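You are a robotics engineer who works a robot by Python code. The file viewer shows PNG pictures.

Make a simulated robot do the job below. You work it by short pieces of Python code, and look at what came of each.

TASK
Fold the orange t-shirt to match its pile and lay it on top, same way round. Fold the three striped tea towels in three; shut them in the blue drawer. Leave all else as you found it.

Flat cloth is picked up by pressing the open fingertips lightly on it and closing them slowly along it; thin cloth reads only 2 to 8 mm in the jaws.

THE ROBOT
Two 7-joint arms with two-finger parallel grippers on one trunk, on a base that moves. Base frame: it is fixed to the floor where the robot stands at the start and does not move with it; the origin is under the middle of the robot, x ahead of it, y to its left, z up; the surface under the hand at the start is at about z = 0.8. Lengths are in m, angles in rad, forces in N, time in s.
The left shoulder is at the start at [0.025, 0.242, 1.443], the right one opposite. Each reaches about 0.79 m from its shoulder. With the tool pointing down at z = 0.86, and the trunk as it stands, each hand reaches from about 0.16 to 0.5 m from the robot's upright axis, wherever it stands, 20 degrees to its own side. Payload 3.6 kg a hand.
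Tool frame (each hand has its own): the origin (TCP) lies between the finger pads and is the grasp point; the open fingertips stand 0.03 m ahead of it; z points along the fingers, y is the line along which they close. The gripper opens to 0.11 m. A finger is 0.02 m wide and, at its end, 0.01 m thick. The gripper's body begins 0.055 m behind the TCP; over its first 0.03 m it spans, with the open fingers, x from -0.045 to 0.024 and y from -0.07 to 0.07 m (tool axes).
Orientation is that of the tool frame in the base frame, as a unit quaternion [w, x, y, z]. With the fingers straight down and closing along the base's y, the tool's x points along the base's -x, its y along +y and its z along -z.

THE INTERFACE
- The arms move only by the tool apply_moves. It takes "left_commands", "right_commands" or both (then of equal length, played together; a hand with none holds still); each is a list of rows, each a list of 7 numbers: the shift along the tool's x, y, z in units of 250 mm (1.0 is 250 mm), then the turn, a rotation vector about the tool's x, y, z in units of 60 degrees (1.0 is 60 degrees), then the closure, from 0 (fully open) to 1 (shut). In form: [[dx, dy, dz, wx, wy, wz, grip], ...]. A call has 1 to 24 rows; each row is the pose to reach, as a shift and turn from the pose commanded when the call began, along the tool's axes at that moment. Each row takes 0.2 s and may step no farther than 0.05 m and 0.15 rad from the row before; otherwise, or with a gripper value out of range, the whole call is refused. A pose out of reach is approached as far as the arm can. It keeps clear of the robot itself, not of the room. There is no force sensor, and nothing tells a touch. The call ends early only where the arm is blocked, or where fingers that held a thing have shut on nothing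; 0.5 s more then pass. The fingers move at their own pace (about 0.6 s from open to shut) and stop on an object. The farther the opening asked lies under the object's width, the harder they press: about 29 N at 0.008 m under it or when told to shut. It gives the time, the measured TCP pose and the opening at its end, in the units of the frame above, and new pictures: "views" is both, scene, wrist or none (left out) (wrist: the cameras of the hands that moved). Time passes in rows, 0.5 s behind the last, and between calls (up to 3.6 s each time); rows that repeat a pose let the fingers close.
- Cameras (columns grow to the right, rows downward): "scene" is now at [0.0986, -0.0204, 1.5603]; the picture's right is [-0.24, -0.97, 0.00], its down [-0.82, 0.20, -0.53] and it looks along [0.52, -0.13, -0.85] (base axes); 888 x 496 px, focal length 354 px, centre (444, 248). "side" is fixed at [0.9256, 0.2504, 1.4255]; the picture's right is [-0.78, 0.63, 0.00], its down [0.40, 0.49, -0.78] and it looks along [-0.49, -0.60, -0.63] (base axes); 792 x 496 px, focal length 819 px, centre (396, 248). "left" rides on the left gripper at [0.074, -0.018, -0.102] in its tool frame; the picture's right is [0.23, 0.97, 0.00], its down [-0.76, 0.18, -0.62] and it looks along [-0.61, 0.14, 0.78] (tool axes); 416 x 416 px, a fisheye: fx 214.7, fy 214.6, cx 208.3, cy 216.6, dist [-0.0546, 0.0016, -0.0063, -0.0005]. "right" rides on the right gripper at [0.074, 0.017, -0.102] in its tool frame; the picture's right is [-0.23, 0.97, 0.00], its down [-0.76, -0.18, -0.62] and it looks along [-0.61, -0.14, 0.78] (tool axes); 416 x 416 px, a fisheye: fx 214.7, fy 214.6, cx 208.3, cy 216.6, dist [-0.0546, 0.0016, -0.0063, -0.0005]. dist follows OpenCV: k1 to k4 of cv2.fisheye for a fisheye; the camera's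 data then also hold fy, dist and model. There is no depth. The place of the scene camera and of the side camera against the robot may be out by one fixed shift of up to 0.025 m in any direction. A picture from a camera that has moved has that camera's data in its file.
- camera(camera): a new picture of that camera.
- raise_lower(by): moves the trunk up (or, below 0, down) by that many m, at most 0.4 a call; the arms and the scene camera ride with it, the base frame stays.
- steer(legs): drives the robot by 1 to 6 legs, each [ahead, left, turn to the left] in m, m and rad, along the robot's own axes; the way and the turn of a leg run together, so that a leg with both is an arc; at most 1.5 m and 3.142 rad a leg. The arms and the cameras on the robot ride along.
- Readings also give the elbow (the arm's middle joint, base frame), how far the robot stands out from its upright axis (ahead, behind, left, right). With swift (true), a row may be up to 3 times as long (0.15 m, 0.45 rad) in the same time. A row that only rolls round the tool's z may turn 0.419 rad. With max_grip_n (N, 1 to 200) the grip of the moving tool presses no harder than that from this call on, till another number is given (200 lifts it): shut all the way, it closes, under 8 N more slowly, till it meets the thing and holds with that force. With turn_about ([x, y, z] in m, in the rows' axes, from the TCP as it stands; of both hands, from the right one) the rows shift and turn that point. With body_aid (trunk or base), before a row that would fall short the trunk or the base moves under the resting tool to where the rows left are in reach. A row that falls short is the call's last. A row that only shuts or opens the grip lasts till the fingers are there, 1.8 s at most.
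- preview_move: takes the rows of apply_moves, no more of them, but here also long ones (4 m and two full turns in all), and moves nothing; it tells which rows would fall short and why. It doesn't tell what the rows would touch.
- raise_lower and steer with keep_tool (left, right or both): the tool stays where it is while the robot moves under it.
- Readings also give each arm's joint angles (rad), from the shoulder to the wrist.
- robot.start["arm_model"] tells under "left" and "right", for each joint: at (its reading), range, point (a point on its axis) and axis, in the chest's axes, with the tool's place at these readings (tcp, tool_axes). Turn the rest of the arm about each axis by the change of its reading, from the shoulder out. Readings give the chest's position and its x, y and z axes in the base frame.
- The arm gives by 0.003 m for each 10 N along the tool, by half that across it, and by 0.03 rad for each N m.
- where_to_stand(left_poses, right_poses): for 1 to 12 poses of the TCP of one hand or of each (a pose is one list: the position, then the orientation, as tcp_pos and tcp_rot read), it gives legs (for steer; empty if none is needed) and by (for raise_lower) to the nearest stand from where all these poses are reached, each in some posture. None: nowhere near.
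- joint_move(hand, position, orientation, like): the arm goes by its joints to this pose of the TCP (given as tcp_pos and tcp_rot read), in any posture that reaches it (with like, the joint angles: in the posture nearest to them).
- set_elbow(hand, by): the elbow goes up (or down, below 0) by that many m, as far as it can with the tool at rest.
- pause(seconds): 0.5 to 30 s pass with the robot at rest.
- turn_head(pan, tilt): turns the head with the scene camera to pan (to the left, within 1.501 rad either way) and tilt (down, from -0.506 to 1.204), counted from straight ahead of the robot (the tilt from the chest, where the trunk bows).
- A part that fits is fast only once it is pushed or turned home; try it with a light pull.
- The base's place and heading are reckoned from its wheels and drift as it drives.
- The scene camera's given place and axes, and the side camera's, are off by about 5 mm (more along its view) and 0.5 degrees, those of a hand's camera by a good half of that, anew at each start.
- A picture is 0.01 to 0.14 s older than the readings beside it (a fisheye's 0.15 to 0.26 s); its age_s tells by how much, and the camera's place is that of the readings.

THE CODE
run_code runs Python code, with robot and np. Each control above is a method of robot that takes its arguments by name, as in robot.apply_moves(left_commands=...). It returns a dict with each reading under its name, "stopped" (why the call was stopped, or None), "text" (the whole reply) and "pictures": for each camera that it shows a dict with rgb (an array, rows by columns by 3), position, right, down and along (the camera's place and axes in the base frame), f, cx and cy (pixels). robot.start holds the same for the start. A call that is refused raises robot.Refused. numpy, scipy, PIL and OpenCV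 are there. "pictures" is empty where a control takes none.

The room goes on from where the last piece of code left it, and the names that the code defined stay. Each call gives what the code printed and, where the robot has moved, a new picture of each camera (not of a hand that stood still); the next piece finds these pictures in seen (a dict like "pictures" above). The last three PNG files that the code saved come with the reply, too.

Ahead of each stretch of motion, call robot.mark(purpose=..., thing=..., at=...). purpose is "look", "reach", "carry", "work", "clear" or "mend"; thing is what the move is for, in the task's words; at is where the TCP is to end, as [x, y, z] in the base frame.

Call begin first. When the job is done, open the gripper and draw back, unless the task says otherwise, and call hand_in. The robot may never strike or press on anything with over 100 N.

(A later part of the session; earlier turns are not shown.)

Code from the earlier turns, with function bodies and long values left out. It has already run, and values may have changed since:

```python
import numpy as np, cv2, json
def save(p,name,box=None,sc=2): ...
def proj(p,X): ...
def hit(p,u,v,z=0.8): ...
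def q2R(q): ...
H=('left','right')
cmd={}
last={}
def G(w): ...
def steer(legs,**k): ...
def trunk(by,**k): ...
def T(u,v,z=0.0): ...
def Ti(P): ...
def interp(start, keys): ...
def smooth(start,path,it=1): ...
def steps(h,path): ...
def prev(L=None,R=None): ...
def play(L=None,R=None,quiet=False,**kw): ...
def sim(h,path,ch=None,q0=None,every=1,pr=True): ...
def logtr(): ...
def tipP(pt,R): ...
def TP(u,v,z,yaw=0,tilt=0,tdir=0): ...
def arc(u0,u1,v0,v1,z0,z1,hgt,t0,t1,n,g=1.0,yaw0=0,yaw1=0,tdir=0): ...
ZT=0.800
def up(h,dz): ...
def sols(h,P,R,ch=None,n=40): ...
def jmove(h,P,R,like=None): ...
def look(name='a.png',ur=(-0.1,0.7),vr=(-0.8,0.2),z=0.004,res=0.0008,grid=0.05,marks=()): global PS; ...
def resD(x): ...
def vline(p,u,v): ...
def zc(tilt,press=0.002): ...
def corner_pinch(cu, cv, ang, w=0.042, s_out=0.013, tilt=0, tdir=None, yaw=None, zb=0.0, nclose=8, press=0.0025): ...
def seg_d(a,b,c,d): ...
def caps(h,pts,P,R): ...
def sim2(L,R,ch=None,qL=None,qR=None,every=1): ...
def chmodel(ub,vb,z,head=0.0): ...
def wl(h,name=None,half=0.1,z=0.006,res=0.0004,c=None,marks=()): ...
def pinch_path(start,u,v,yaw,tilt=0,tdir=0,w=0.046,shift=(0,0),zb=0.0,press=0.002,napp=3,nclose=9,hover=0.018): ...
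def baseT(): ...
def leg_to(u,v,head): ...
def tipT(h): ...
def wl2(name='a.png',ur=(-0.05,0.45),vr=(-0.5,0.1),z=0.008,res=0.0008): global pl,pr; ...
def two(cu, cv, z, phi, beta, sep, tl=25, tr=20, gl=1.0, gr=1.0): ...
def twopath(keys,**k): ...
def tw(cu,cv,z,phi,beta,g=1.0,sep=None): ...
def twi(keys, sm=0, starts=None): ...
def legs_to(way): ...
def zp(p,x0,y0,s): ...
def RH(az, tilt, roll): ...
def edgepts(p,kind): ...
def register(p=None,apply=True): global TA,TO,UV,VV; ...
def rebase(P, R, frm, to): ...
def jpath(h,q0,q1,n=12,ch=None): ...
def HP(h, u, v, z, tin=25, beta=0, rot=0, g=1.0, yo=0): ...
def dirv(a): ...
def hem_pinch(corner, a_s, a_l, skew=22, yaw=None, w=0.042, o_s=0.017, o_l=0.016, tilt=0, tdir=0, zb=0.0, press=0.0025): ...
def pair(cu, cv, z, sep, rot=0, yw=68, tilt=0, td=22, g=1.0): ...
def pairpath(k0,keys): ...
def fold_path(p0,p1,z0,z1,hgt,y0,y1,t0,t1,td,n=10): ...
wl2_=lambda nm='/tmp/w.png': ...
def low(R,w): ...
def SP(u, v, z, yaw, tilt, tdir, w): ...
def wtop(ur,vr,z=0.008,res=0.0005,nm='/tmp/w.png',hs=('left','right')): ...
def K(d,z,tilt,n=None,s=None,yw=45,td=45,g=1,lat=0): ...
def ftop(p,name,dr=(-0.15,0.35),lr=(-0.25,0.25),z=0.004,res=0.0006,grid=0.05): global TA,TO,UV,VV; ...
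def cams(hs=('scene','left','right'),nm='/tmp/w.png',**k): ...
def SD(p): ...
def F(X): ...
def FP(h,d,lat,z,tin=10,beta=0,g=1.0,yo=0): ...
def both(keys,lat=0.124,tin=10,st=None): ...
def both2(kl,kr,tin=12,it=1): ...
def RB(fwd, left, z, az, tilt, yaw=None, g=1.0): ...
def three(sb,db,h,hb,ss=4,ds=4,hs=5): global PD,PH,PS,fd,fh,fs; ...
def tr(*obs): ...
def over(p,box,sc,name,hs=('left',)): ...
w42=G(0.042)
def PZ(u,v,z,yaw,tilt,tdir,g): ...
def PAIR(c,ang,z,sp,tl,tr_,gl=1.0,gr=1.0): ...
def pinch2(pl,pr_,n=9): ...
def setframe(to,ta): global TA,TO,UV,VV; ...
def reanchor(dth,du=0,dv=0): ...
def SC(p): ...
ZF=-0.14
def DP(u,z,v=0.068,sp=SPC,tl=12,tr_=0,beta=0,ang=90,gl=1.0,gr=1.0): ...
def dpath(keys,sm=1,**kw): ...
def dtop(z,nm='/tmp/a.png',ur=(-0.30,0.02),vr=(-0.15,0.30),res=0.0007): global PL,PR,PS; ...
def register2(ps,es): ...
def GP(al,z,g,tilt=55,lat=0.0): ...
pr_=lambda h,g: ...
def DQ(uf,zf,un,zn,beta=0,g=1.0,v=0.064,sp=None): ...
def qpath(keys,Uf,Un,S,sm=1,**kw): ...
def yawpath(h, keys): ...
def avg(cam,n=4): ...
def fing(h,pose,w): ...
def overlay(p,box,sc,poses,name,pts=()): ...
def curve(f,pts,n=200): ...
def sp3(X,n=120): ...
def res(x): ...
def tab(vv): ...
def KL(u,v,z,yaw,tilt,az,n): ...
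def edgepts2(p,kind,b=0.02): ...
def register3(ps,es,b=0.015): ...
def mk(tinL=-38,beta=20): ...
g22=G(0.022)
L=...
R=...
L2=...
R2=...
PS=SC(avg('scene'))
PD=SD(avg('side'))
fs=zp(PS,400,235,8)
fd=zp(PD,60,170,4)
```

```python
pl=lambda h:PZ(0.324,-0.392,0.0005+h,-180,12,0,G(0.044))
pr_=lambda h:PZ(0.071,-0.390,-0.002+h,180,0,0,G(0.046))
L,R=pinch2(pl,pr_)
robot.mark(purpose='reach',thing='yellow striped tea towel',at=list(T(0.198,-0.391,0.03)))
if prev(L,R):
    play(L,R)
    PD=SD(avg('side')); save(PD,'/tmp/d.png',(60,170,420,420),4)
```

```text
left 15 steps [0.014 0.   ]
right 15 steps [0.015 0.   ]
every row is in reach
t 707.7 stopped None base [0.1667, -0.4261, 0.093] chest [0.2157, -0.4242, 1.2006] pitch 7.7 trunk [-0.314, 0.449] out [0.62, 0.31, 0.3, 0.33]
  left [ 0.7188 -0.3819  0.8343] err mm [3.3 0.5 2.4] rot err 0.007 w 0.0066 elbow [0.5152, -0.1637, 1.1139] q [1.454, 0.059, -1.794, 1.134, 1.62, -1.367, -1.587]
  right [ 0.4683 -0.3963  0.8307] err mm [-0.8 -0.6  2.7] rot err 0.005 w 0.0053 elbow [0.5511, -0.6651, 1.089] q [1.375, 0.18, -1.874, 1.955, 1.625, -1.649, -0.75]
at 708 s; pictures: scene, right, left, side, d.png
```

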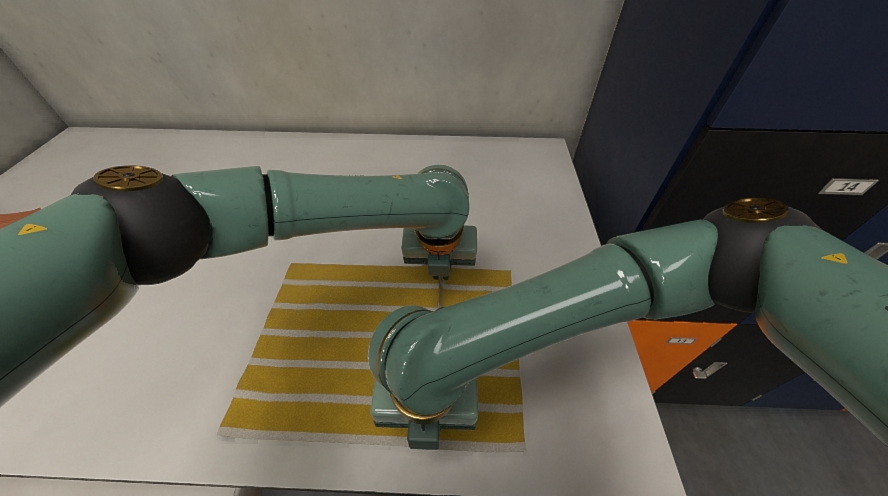

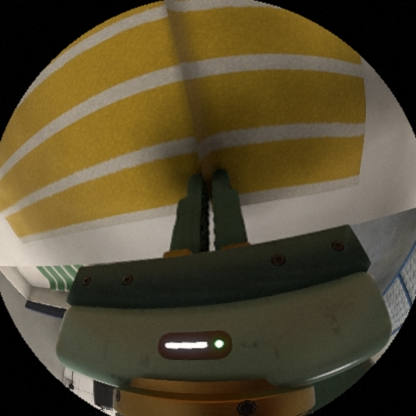

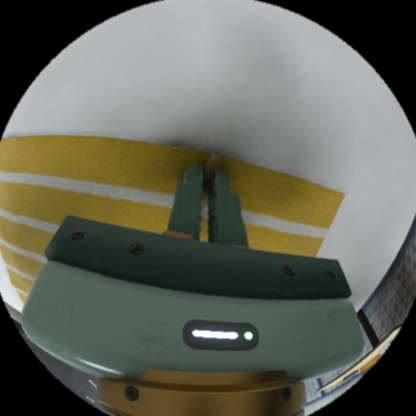

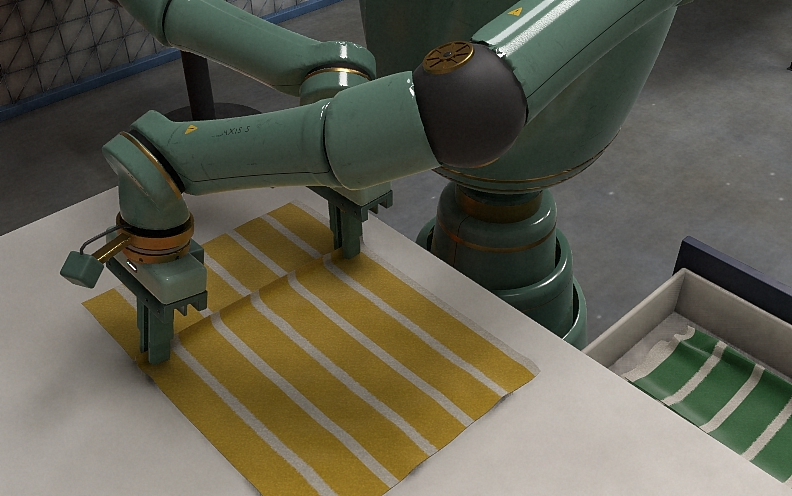

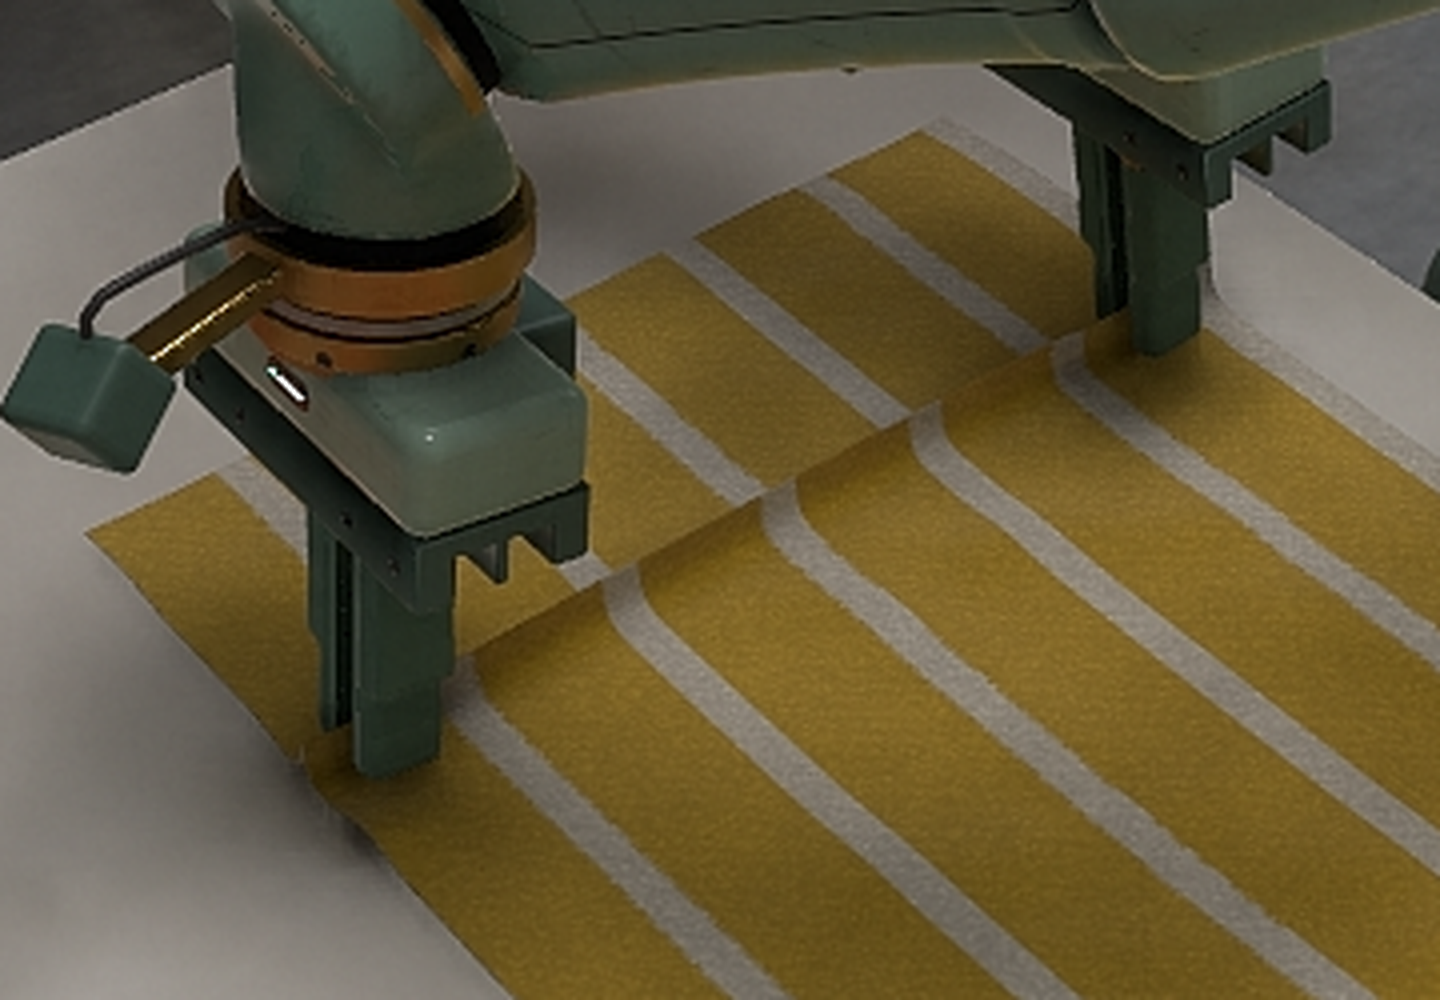

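```python
SPC=0.254
ks=[((0.1975,-0.391),-0.4,0.006,12,0,2),((0.20,-0.388),0,0.035,12,0,2),((0.218,-0.37),2,0.13,12,0,4),((0.232,-0.37),7,0.24,12,0,4),((0.238,-0.38),13,0.33,14,0,4)]
ps=[PAIR(k[0],k[1],k[2],SPC,k[3],k[4]) for k in ks]
L=interp(cmd['left'],[(*p[0],k[5]) for p,k in zip(ps,ks)]); R=interp(cmd['right'],[(*p[1],k[5]) for p,k in zip(ps,ks)])
L=L[:2]+smooth(L[1],L[2:],1); R=R[:2]+smooth(R[1],R[2:],1)
robot.mark(purpose='carry',thing='yellow striped tea towel',at=list(T(-0.16,0.065,0.36)))
if prev(L,R):
    play(L,R); PD=SD(avg('side',2)); save(PD,'/tmp/d.png',(0,0,420,420),3)
```

```text
left 16 steps [0.028 0.028]
right 16 steps [0.028 0.026]
every row is in reach
t 711.4 stopped None base [0.1666, -0.4261, 0.093] chest [0.2166, -0.4243, 1.201] pitch 7.8 trunk [-0.314, 0.449] out [0.66, 0.31, 0.31, 0.36]
  left [ 0.7526 -0.3407  1.1597] err mm [ 2.6  0.6 -1.8] rot err 0.003 w 0.0023 elbow [0.508, -0.148, 1.302] q [2.051, 0.113, -1.658, 1.096, 2.299, -1.937, -1.342]
  right [ 0.5134 -0.4126  1.1594] err mm [-0.  -1.  -0.6] rot err 0.003 w 0.0023 elbow [0.5442, -0.6991, 1.3219] q [2.108, 0.29, -1.471, 1.937, 2.667, -1.99, -1.007]
at 711 s; pictures: scene, right, left, side, d.png
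```

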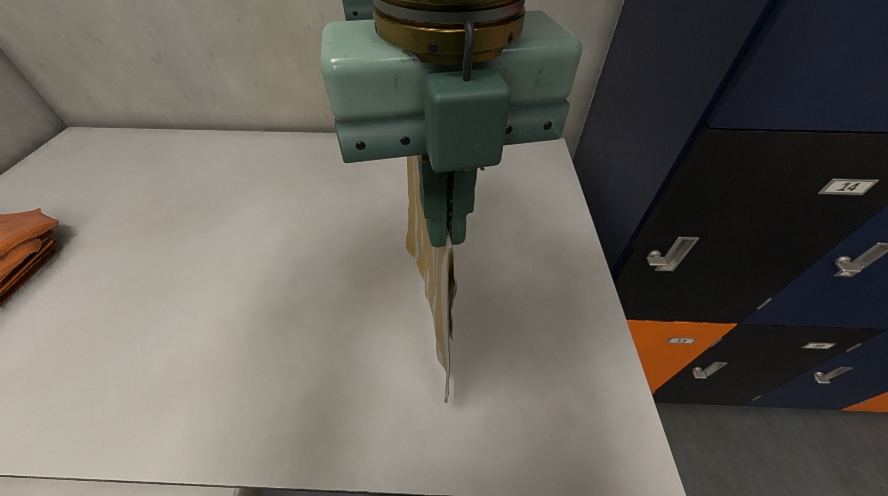

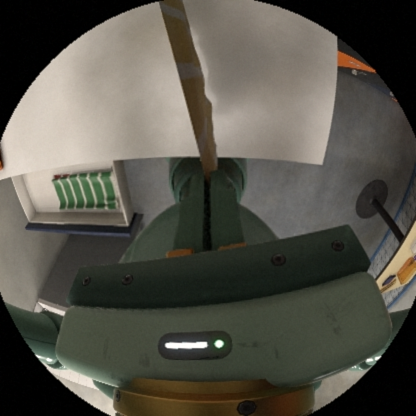

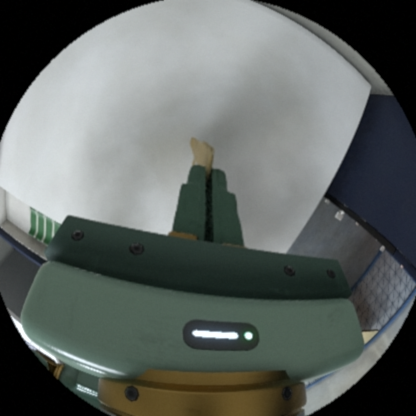

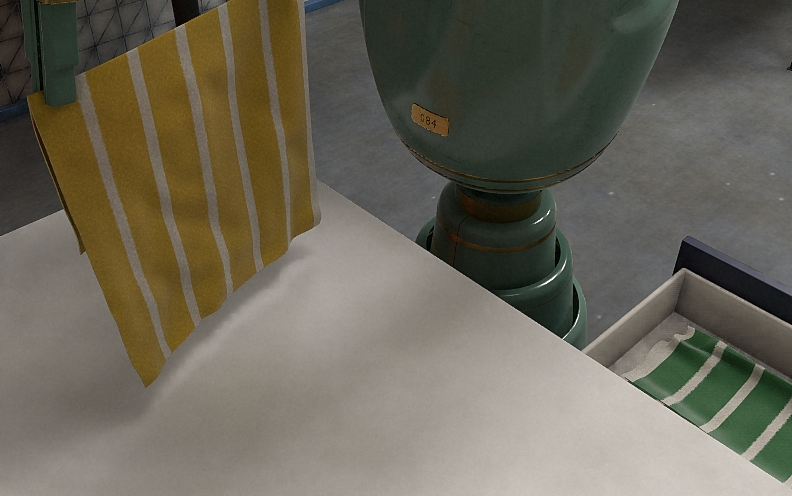

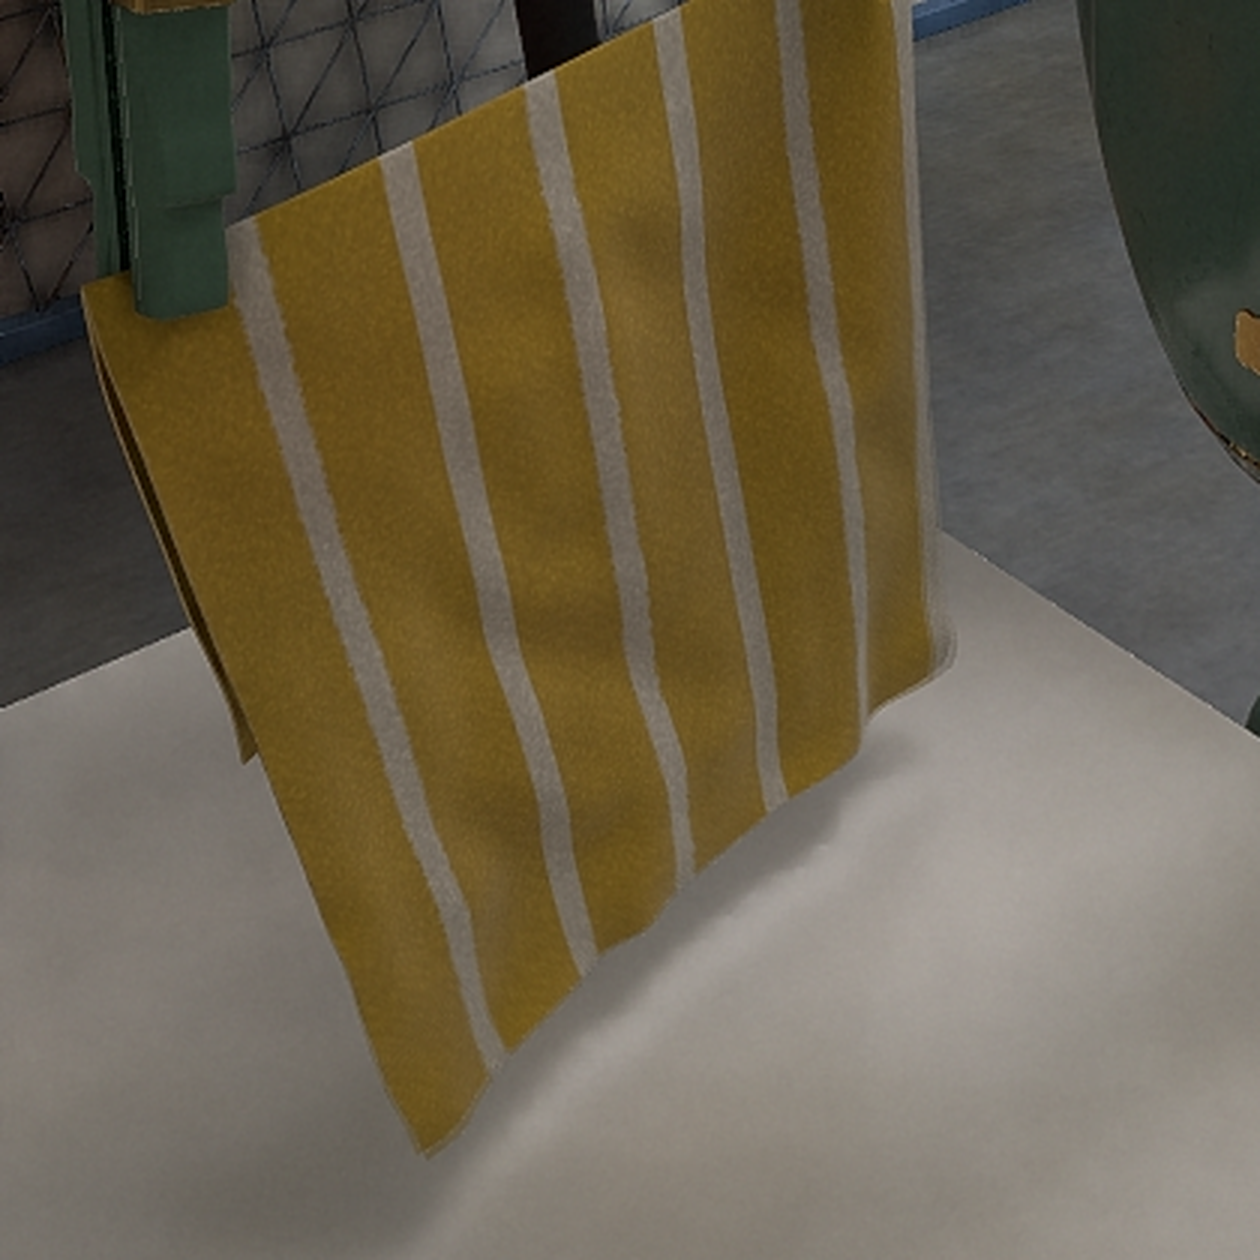

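```python
PS=SC(avg('scene',2)); PD=SD(avg('side',2))
print('near',end=' '); tr((PS,446,402),(PD,955/3,665/3)); print('far',end=' '); tr((PS,407.5,250),(PD,428/3,1158/3)); print(tipT('left'),tipT('right'))
r=steer([leg_to(-0.243,-0.398,78.0)]); print(baseT())
reanchor(-0.03)
PL=avg('left',2); PR=avg('right',2); PS=SC(avg('scene',2))
for i in range(2):
    register2([PL,PR],[])
print(baseT(),tipT('left'),tipT('right'))
dtop(0.03,vr=(-0.2,0.45),res=0.0009)
```

```text
near [ 0.097 -0.416  0.048] [0.0016 0.0016]
far [ 0.368 -0.341  0.036] [0.007 0.007]
[ 0.361745   -0.35143122  0.33241922] [ 0.114255   -0.40856878  0.33      ]
t 718.2 stopped None base [0.1548, -0.4278, 1.385] chest [0.1671, -0.3774, 1.201] pitch 7.8 trunk [-0.314, 0.449] out [0.66, 0.3, 0.31, 0.36]
  left [0.2323 0.161  1.1594] err mm [0. 0. 0.] rot err 0.0 w 0.0023 elbow [-0.0209, -0.0221, 1.302] q [2.051, 0.115, -1.656, 1.098, 2.297, -1.936, -1.344]
  right [ 0.2362 -0.0883  1.1592] err mm [0. 0. 0.] rot err 0.0 w 0.0023 elbow [0.519, -0.137, 1.3221] q [2.108, 0.29, -1.473, 1.936, 2.665, -1.99, -1.007]
(np.float64(-0.24469777812024363), np.float64(-0.4025466997985622), np.float64(75.80252218375767))
register 66 0 [ 0.0046  0.     -0.0148]
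register 66 0 [-0.0001  0.     -0.0002]
(np.float64(-0.24316763351660564), np.float64(-0.4062444498502643), np.float64(78.38172267595567)) [-0.15560352  0.18848263  0.33030884] [-0.15597263 -0.06821836  0.32920006]
at 719 s; pictures: scene, right, left, side, a.png
```

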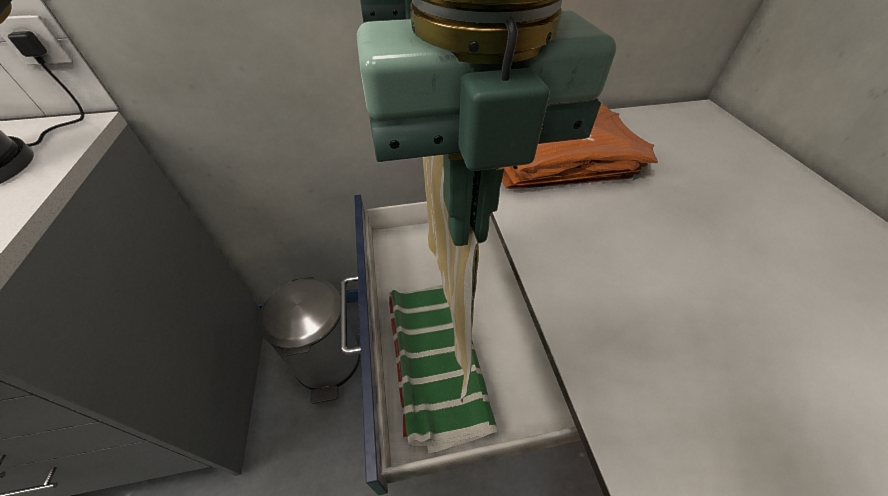

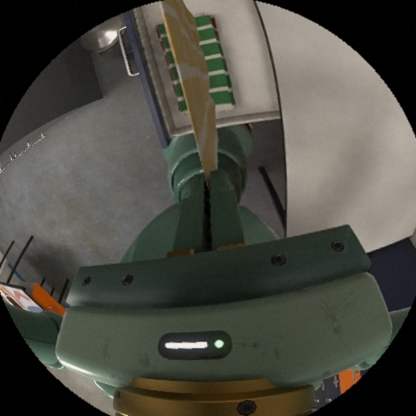

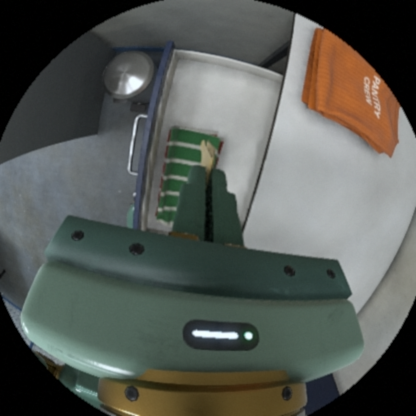

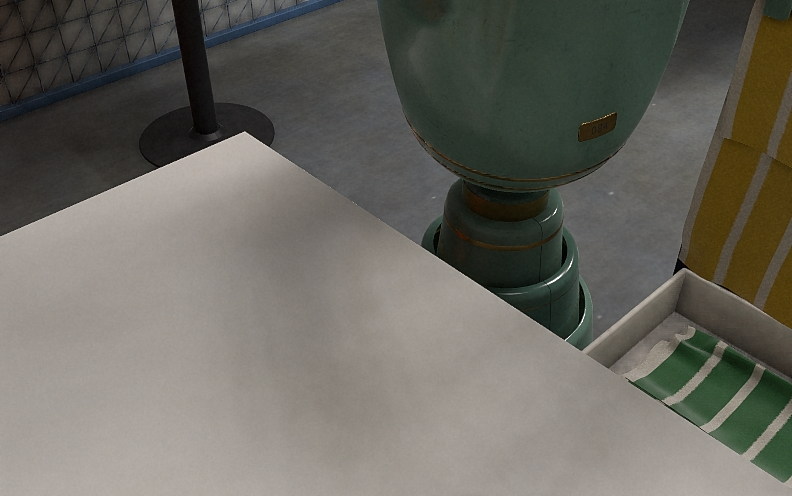

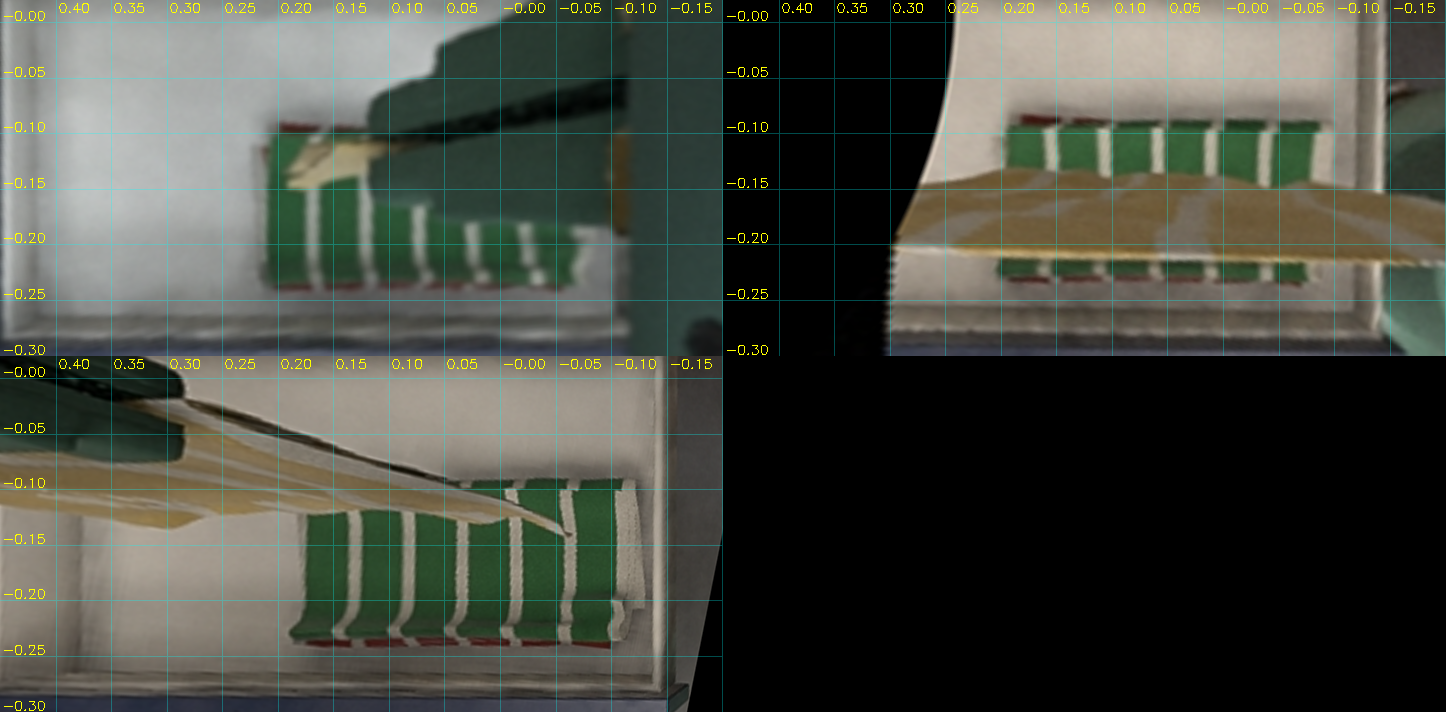

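```python
PS=SC(avg('scene')); PD=SD(avg('side')); PR=avg('right')
save(PS,'/tmp/s.png',(385,350,515,465),8); save(PD,'/tmp/d.png',(610,230,792,450),5); save(PR,'/tmp/h.png',(150,20,260,130),8)
fs=zp(PS,385,350,8); fd=zp(PD,610,230,5); fh=zp(PR,150,20,8)
```

```text
at 721 s; pictures: s.png, d.png, h.png
```

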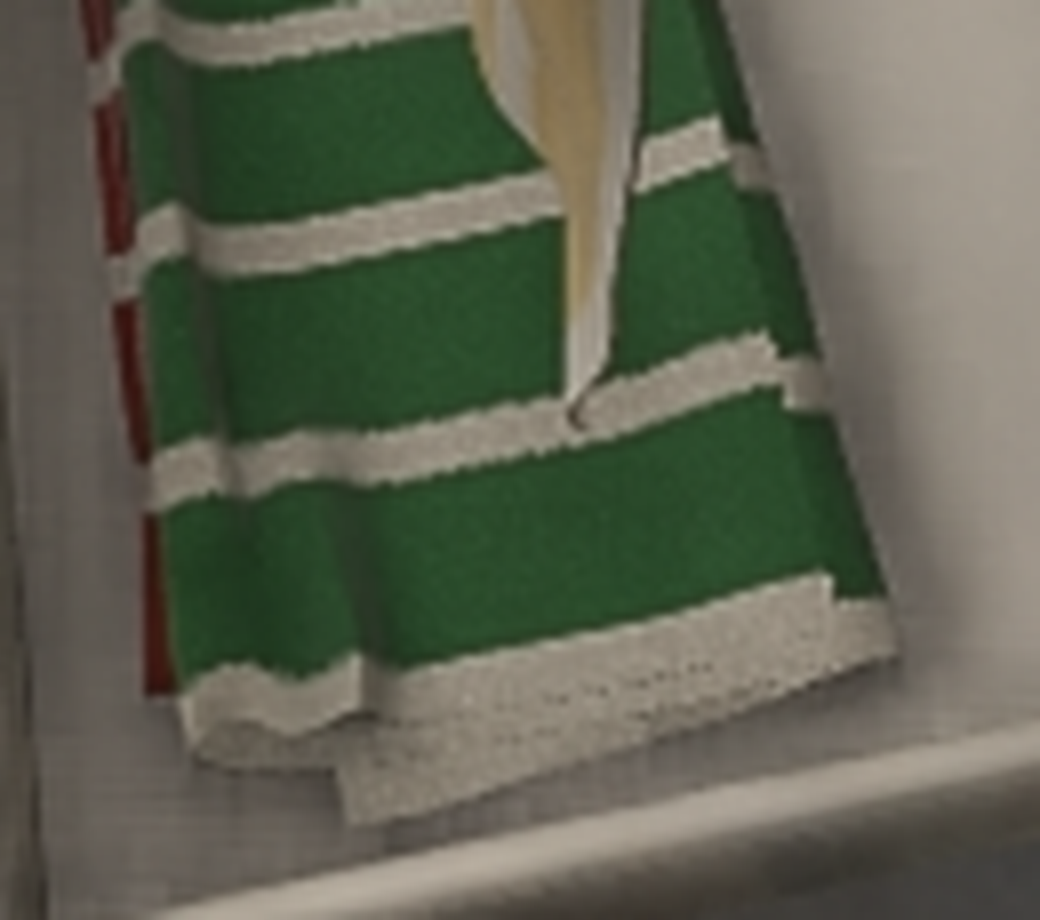

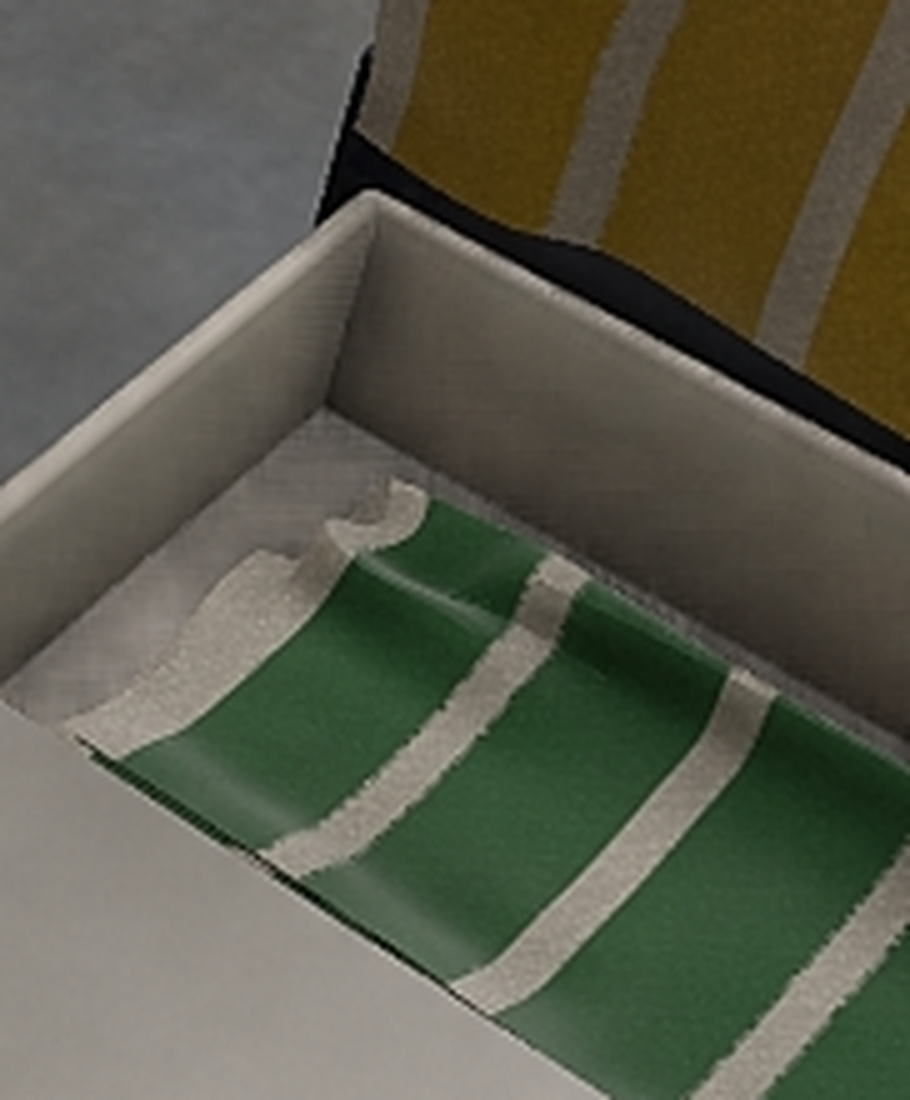

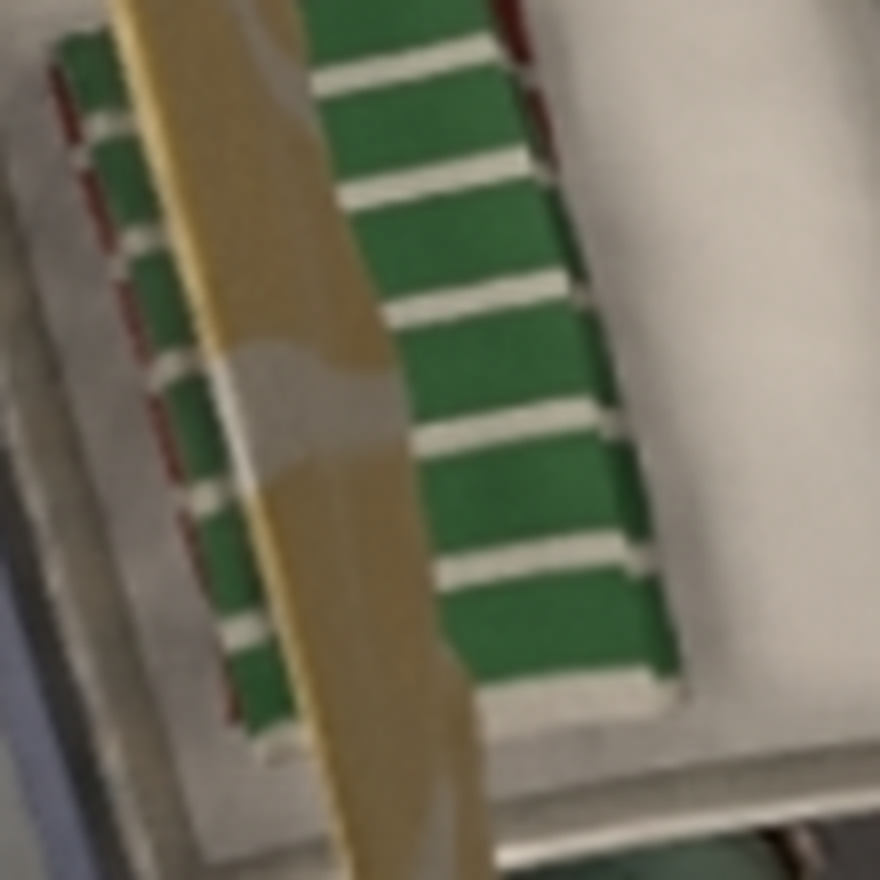

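```python
for nm,o in dict(flap1=(fs(828,575),fd(122,757),fh(650,668)),flap2=(fs(775,358),fd(283,862),fh(622,545)),flap3=(fs(724,140),fd(478,1000),fh(592,410)),bump=(fs(358,655),fd(355,555)),ridge2=(fs(195,465),fd(560,572),fh(245,628)),ridge3=(fs(168,232),fd(750,685),fh(208,498)),hem=(fs(345,825),fd(265,550)),yel=(fs(580,428),fd(355,128))).items():
    print(nm,end=' '); X=tr(*o); print('      above ZF',round(X[2]-ZF,3))
```

```text
flap1 [-0.101 -0.09  -0.122] [0.0106 0.0072 0.0063]
      above ZF 0.018
flap2 [-0.1   -0.045 -0.122] [0.0104 0.0067 0.0065]
      above ZF 0.018
flap3 [-0.099  0.006 -0.124] [0.0104 0.0072 0.0055]
      above ZF 0.016
bump [-0.203 -0.09  -0.123] [0.0076 0.0076]
      above ZF 0.017
ridge2 [-0.228 -0.045 -0.119] [0.0087 0.0057 0.0071]
      above ZF 0.021
ridge3 [-0.228  0.006 -0.119] [0.008  0.0056 0.0058]
      above ZF 0.021
hem [-0.211 -0.116 -0.145] [0.0076 0.0076]
      above ZF -0.005
yel [-0.161 -0.102  0.036] [0.0067 0.0067]
      above ZF 0.176
at 721 s; pictures: none, as the robot has not moved
```

```python
robot.mark(purpose='carry',thing='yellow striped tea towel',at=list(T(-0.236,0.062,ZF+0.36)))
trunk(-0.09); print(tipT('left'),tipT('right'))
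robot.mark(purpose='work',thing='yellow striped tea towel',at=list(T(-0.118,0.062,ZF+0.228+0.03)))
L,R=dpath([(-0.234,0.338,8),(-0.233,0.318,2),(-0.219,0.299,2),(-0.188,0.279,3),(-0.15,0.254,2),(-0.118,0.226,2)],sp=SPC,v=0.063)
if prev(L,R):
    play(L,R); dtop(0.012)
    save(PS,'/tmp/s.png',(330,200,570,496),4)
```

```text
t 722.8 stopped None base [0.1548, -0.4278, 1.385] chest [0.172, -0.3471, 1.1123] pitch 12.8 trunk [-0.224, 0.539] out [0.65, 0.3, 0.33, 0.36]
  left [0.2314 0.1601 1.0707] err mm [0. 0. 0.] rot err 0.0 w 0.0023 elbow [-0.0331, 0.019, 1.1851] q [2.032, 0.178, -1.442, 1.285, 2.258, -2.152, -1.103]
  right [ 0.235  -0.0887  1.0701] err mm [0. 0. 0.] rot err 0.0 w 0.0023 elbow [0.523, -0.111, 1.2431] q [2.238, 0.286, -1.464, 2.026, 2.681, -1.932, -0.946]
[-0.1564302   0.18751032  0.24158725] [-0.15722126 -0.06855514  0.2401    ]
left 19 steps [0.022 0.004]
right 19 steps [0.022 0.001]
every row is in reach
t 727.3 stopped None base [0.1547, -0.4278, 1.385] chest [0.172, -0.3463, 1.1123] pitch 12.9 trunk [-0.224, 0.539] out [0.67, 0.3, 0.3, 0.4]
  left [0.2695 0.1657 0.9161] err mm [-0.4  1.5 -1.3] rot err 0.007 w 0.0023 elbow [-0.0, 0.0231, 1.087] q [1.719, 0.077, -1.47, 1.213, 1.881, -1.927, -1.194]
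  right [ 0.2739 -0.0832  0.9152] err mm [-0.2  0.3 -0.8] rot err 0.007 w 0.0023 elbow [0.5609, -0.097, 1.1321] q [1.883, 0.401, -1.663, 2.215, 2.162, -1.785, -0.983]
at 727 s; pictures: scene, right, left, side, a.png, s.png
```

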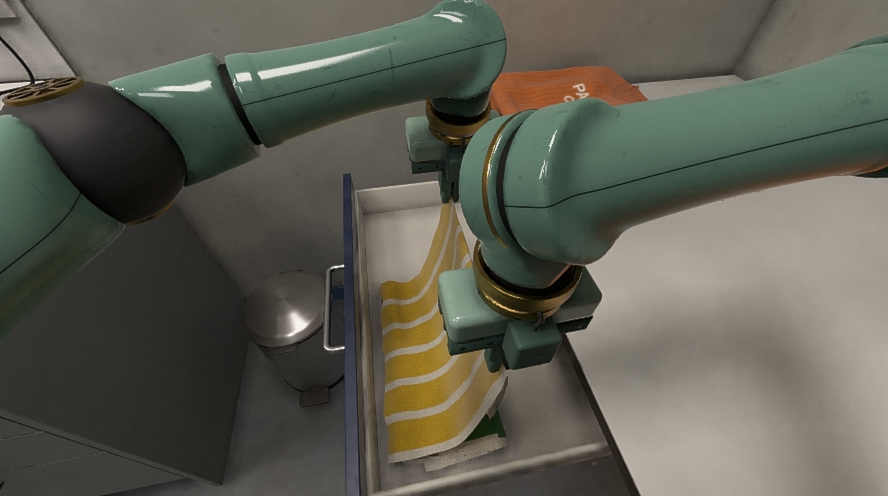

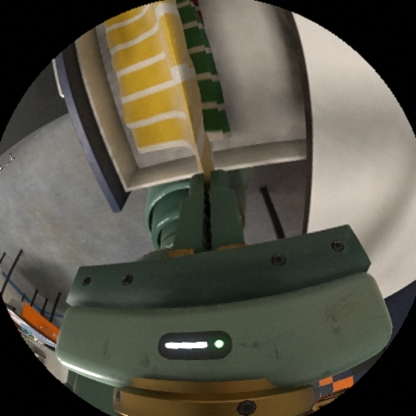

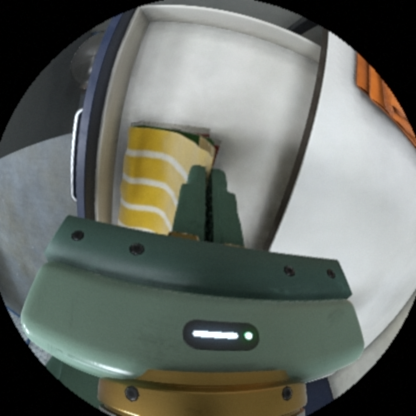

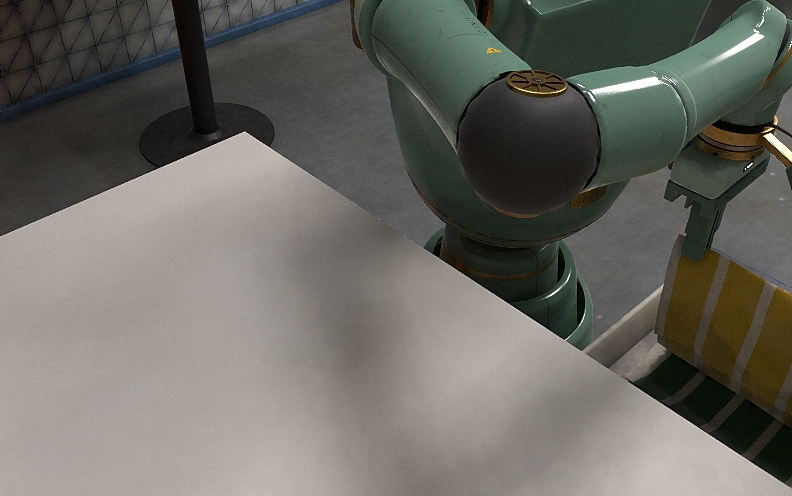

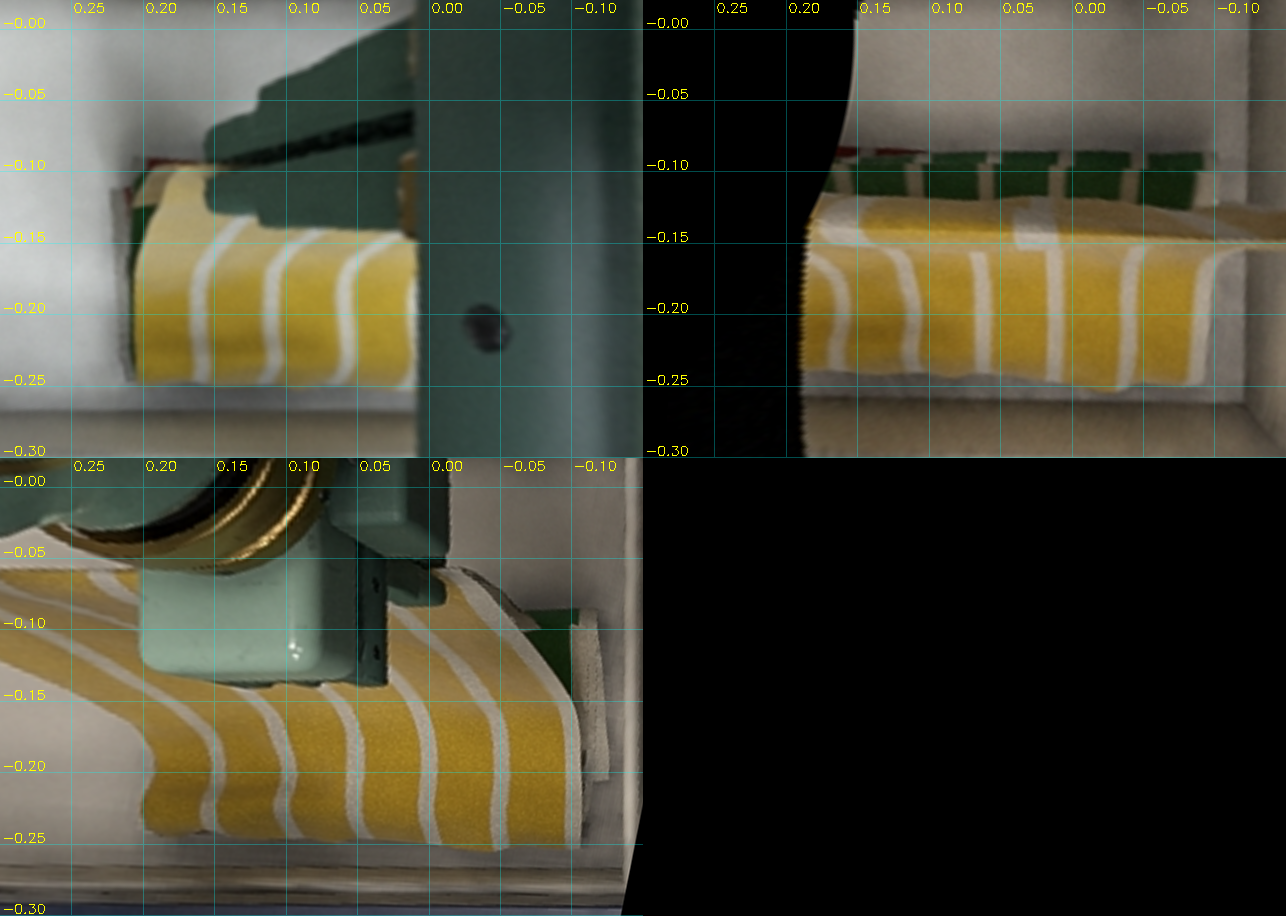

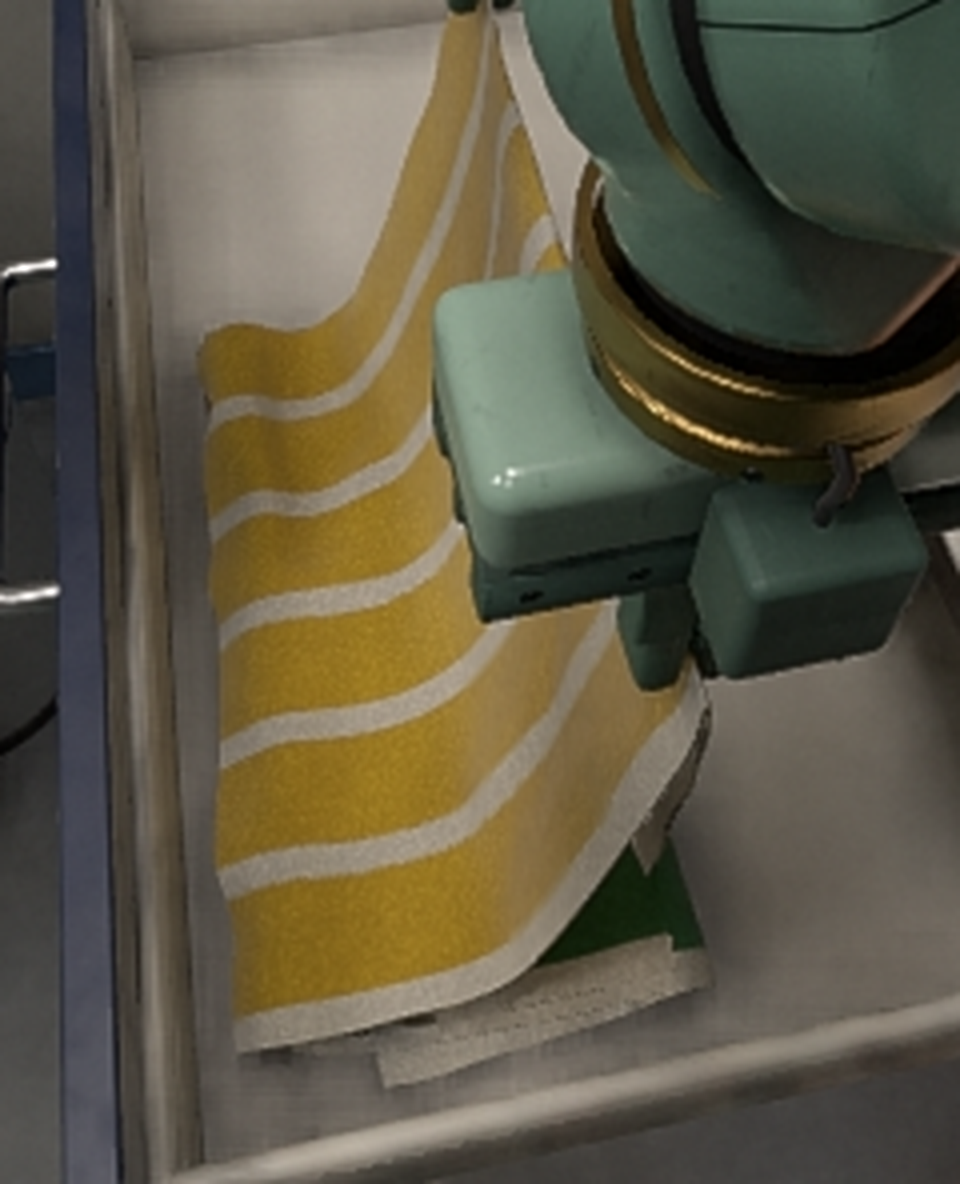

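```python
Uf,Un,S0=-0.252,-0.252,0.012
keys=[(0.155,0.192,0.155,0.19,0,2),(0.175,0.175,0.175,0.17,0,2),(0.17,0.168,0.17,0.163,0,1),(0.148,0.147,0.148,0.142,0,2),(0.105,0.103,0.105,0.098,-4,3),(0.06,0.06,0.06,0.056,-10,4),(0.036,0.036,0.036,0.034,-14,3)]
robot.mark(purpose='work',thing='yellow striped tea towel',at=list(T(-0.21,0.063,ZF+0.076)))
L,R=qpath(keys,Uf,Un,S0,v=0.063)
if prev(L,R):
    play(L,R); dtop(0.02)
    save(PS,'/tmp/s.png',(330,240,570,496),4)
```

```text
left 17 steps [0.02  0.026]
right 17 steps [0.02  0.026]
every row is in reach
t 731.4 stopped None base [0.1548, -0.4278, 1.385] chest [0.1723, -0.3456, 1.1106] pitch 13.0 trunk [-0.224, 0.539] out [0.66, 0.3, 0.33, 0.35]
  left [0.1787 0.1641 0.7371] err mm [-0.3  1.4 -1.5] rot err 0.008 w 0.0023 elbow [-0.0291, 0.008, 0.996] q [1.442, 0.159, -1.641, 1.169, 1.578, -1.808, -1.293]
  right [ 0.1842 -0.0855  0.7335] err mm [ 0.8 -0.5 -1.6] rot err 0.004 w 0.0023 elbow [0.5151, -0.117, 0.9551] q [1.297, 0.264, -1.723, 1.939, 1.457, -1.489, -1.183]
at 731 s; pictures: scene, right, left, side, a.png, s.png
```

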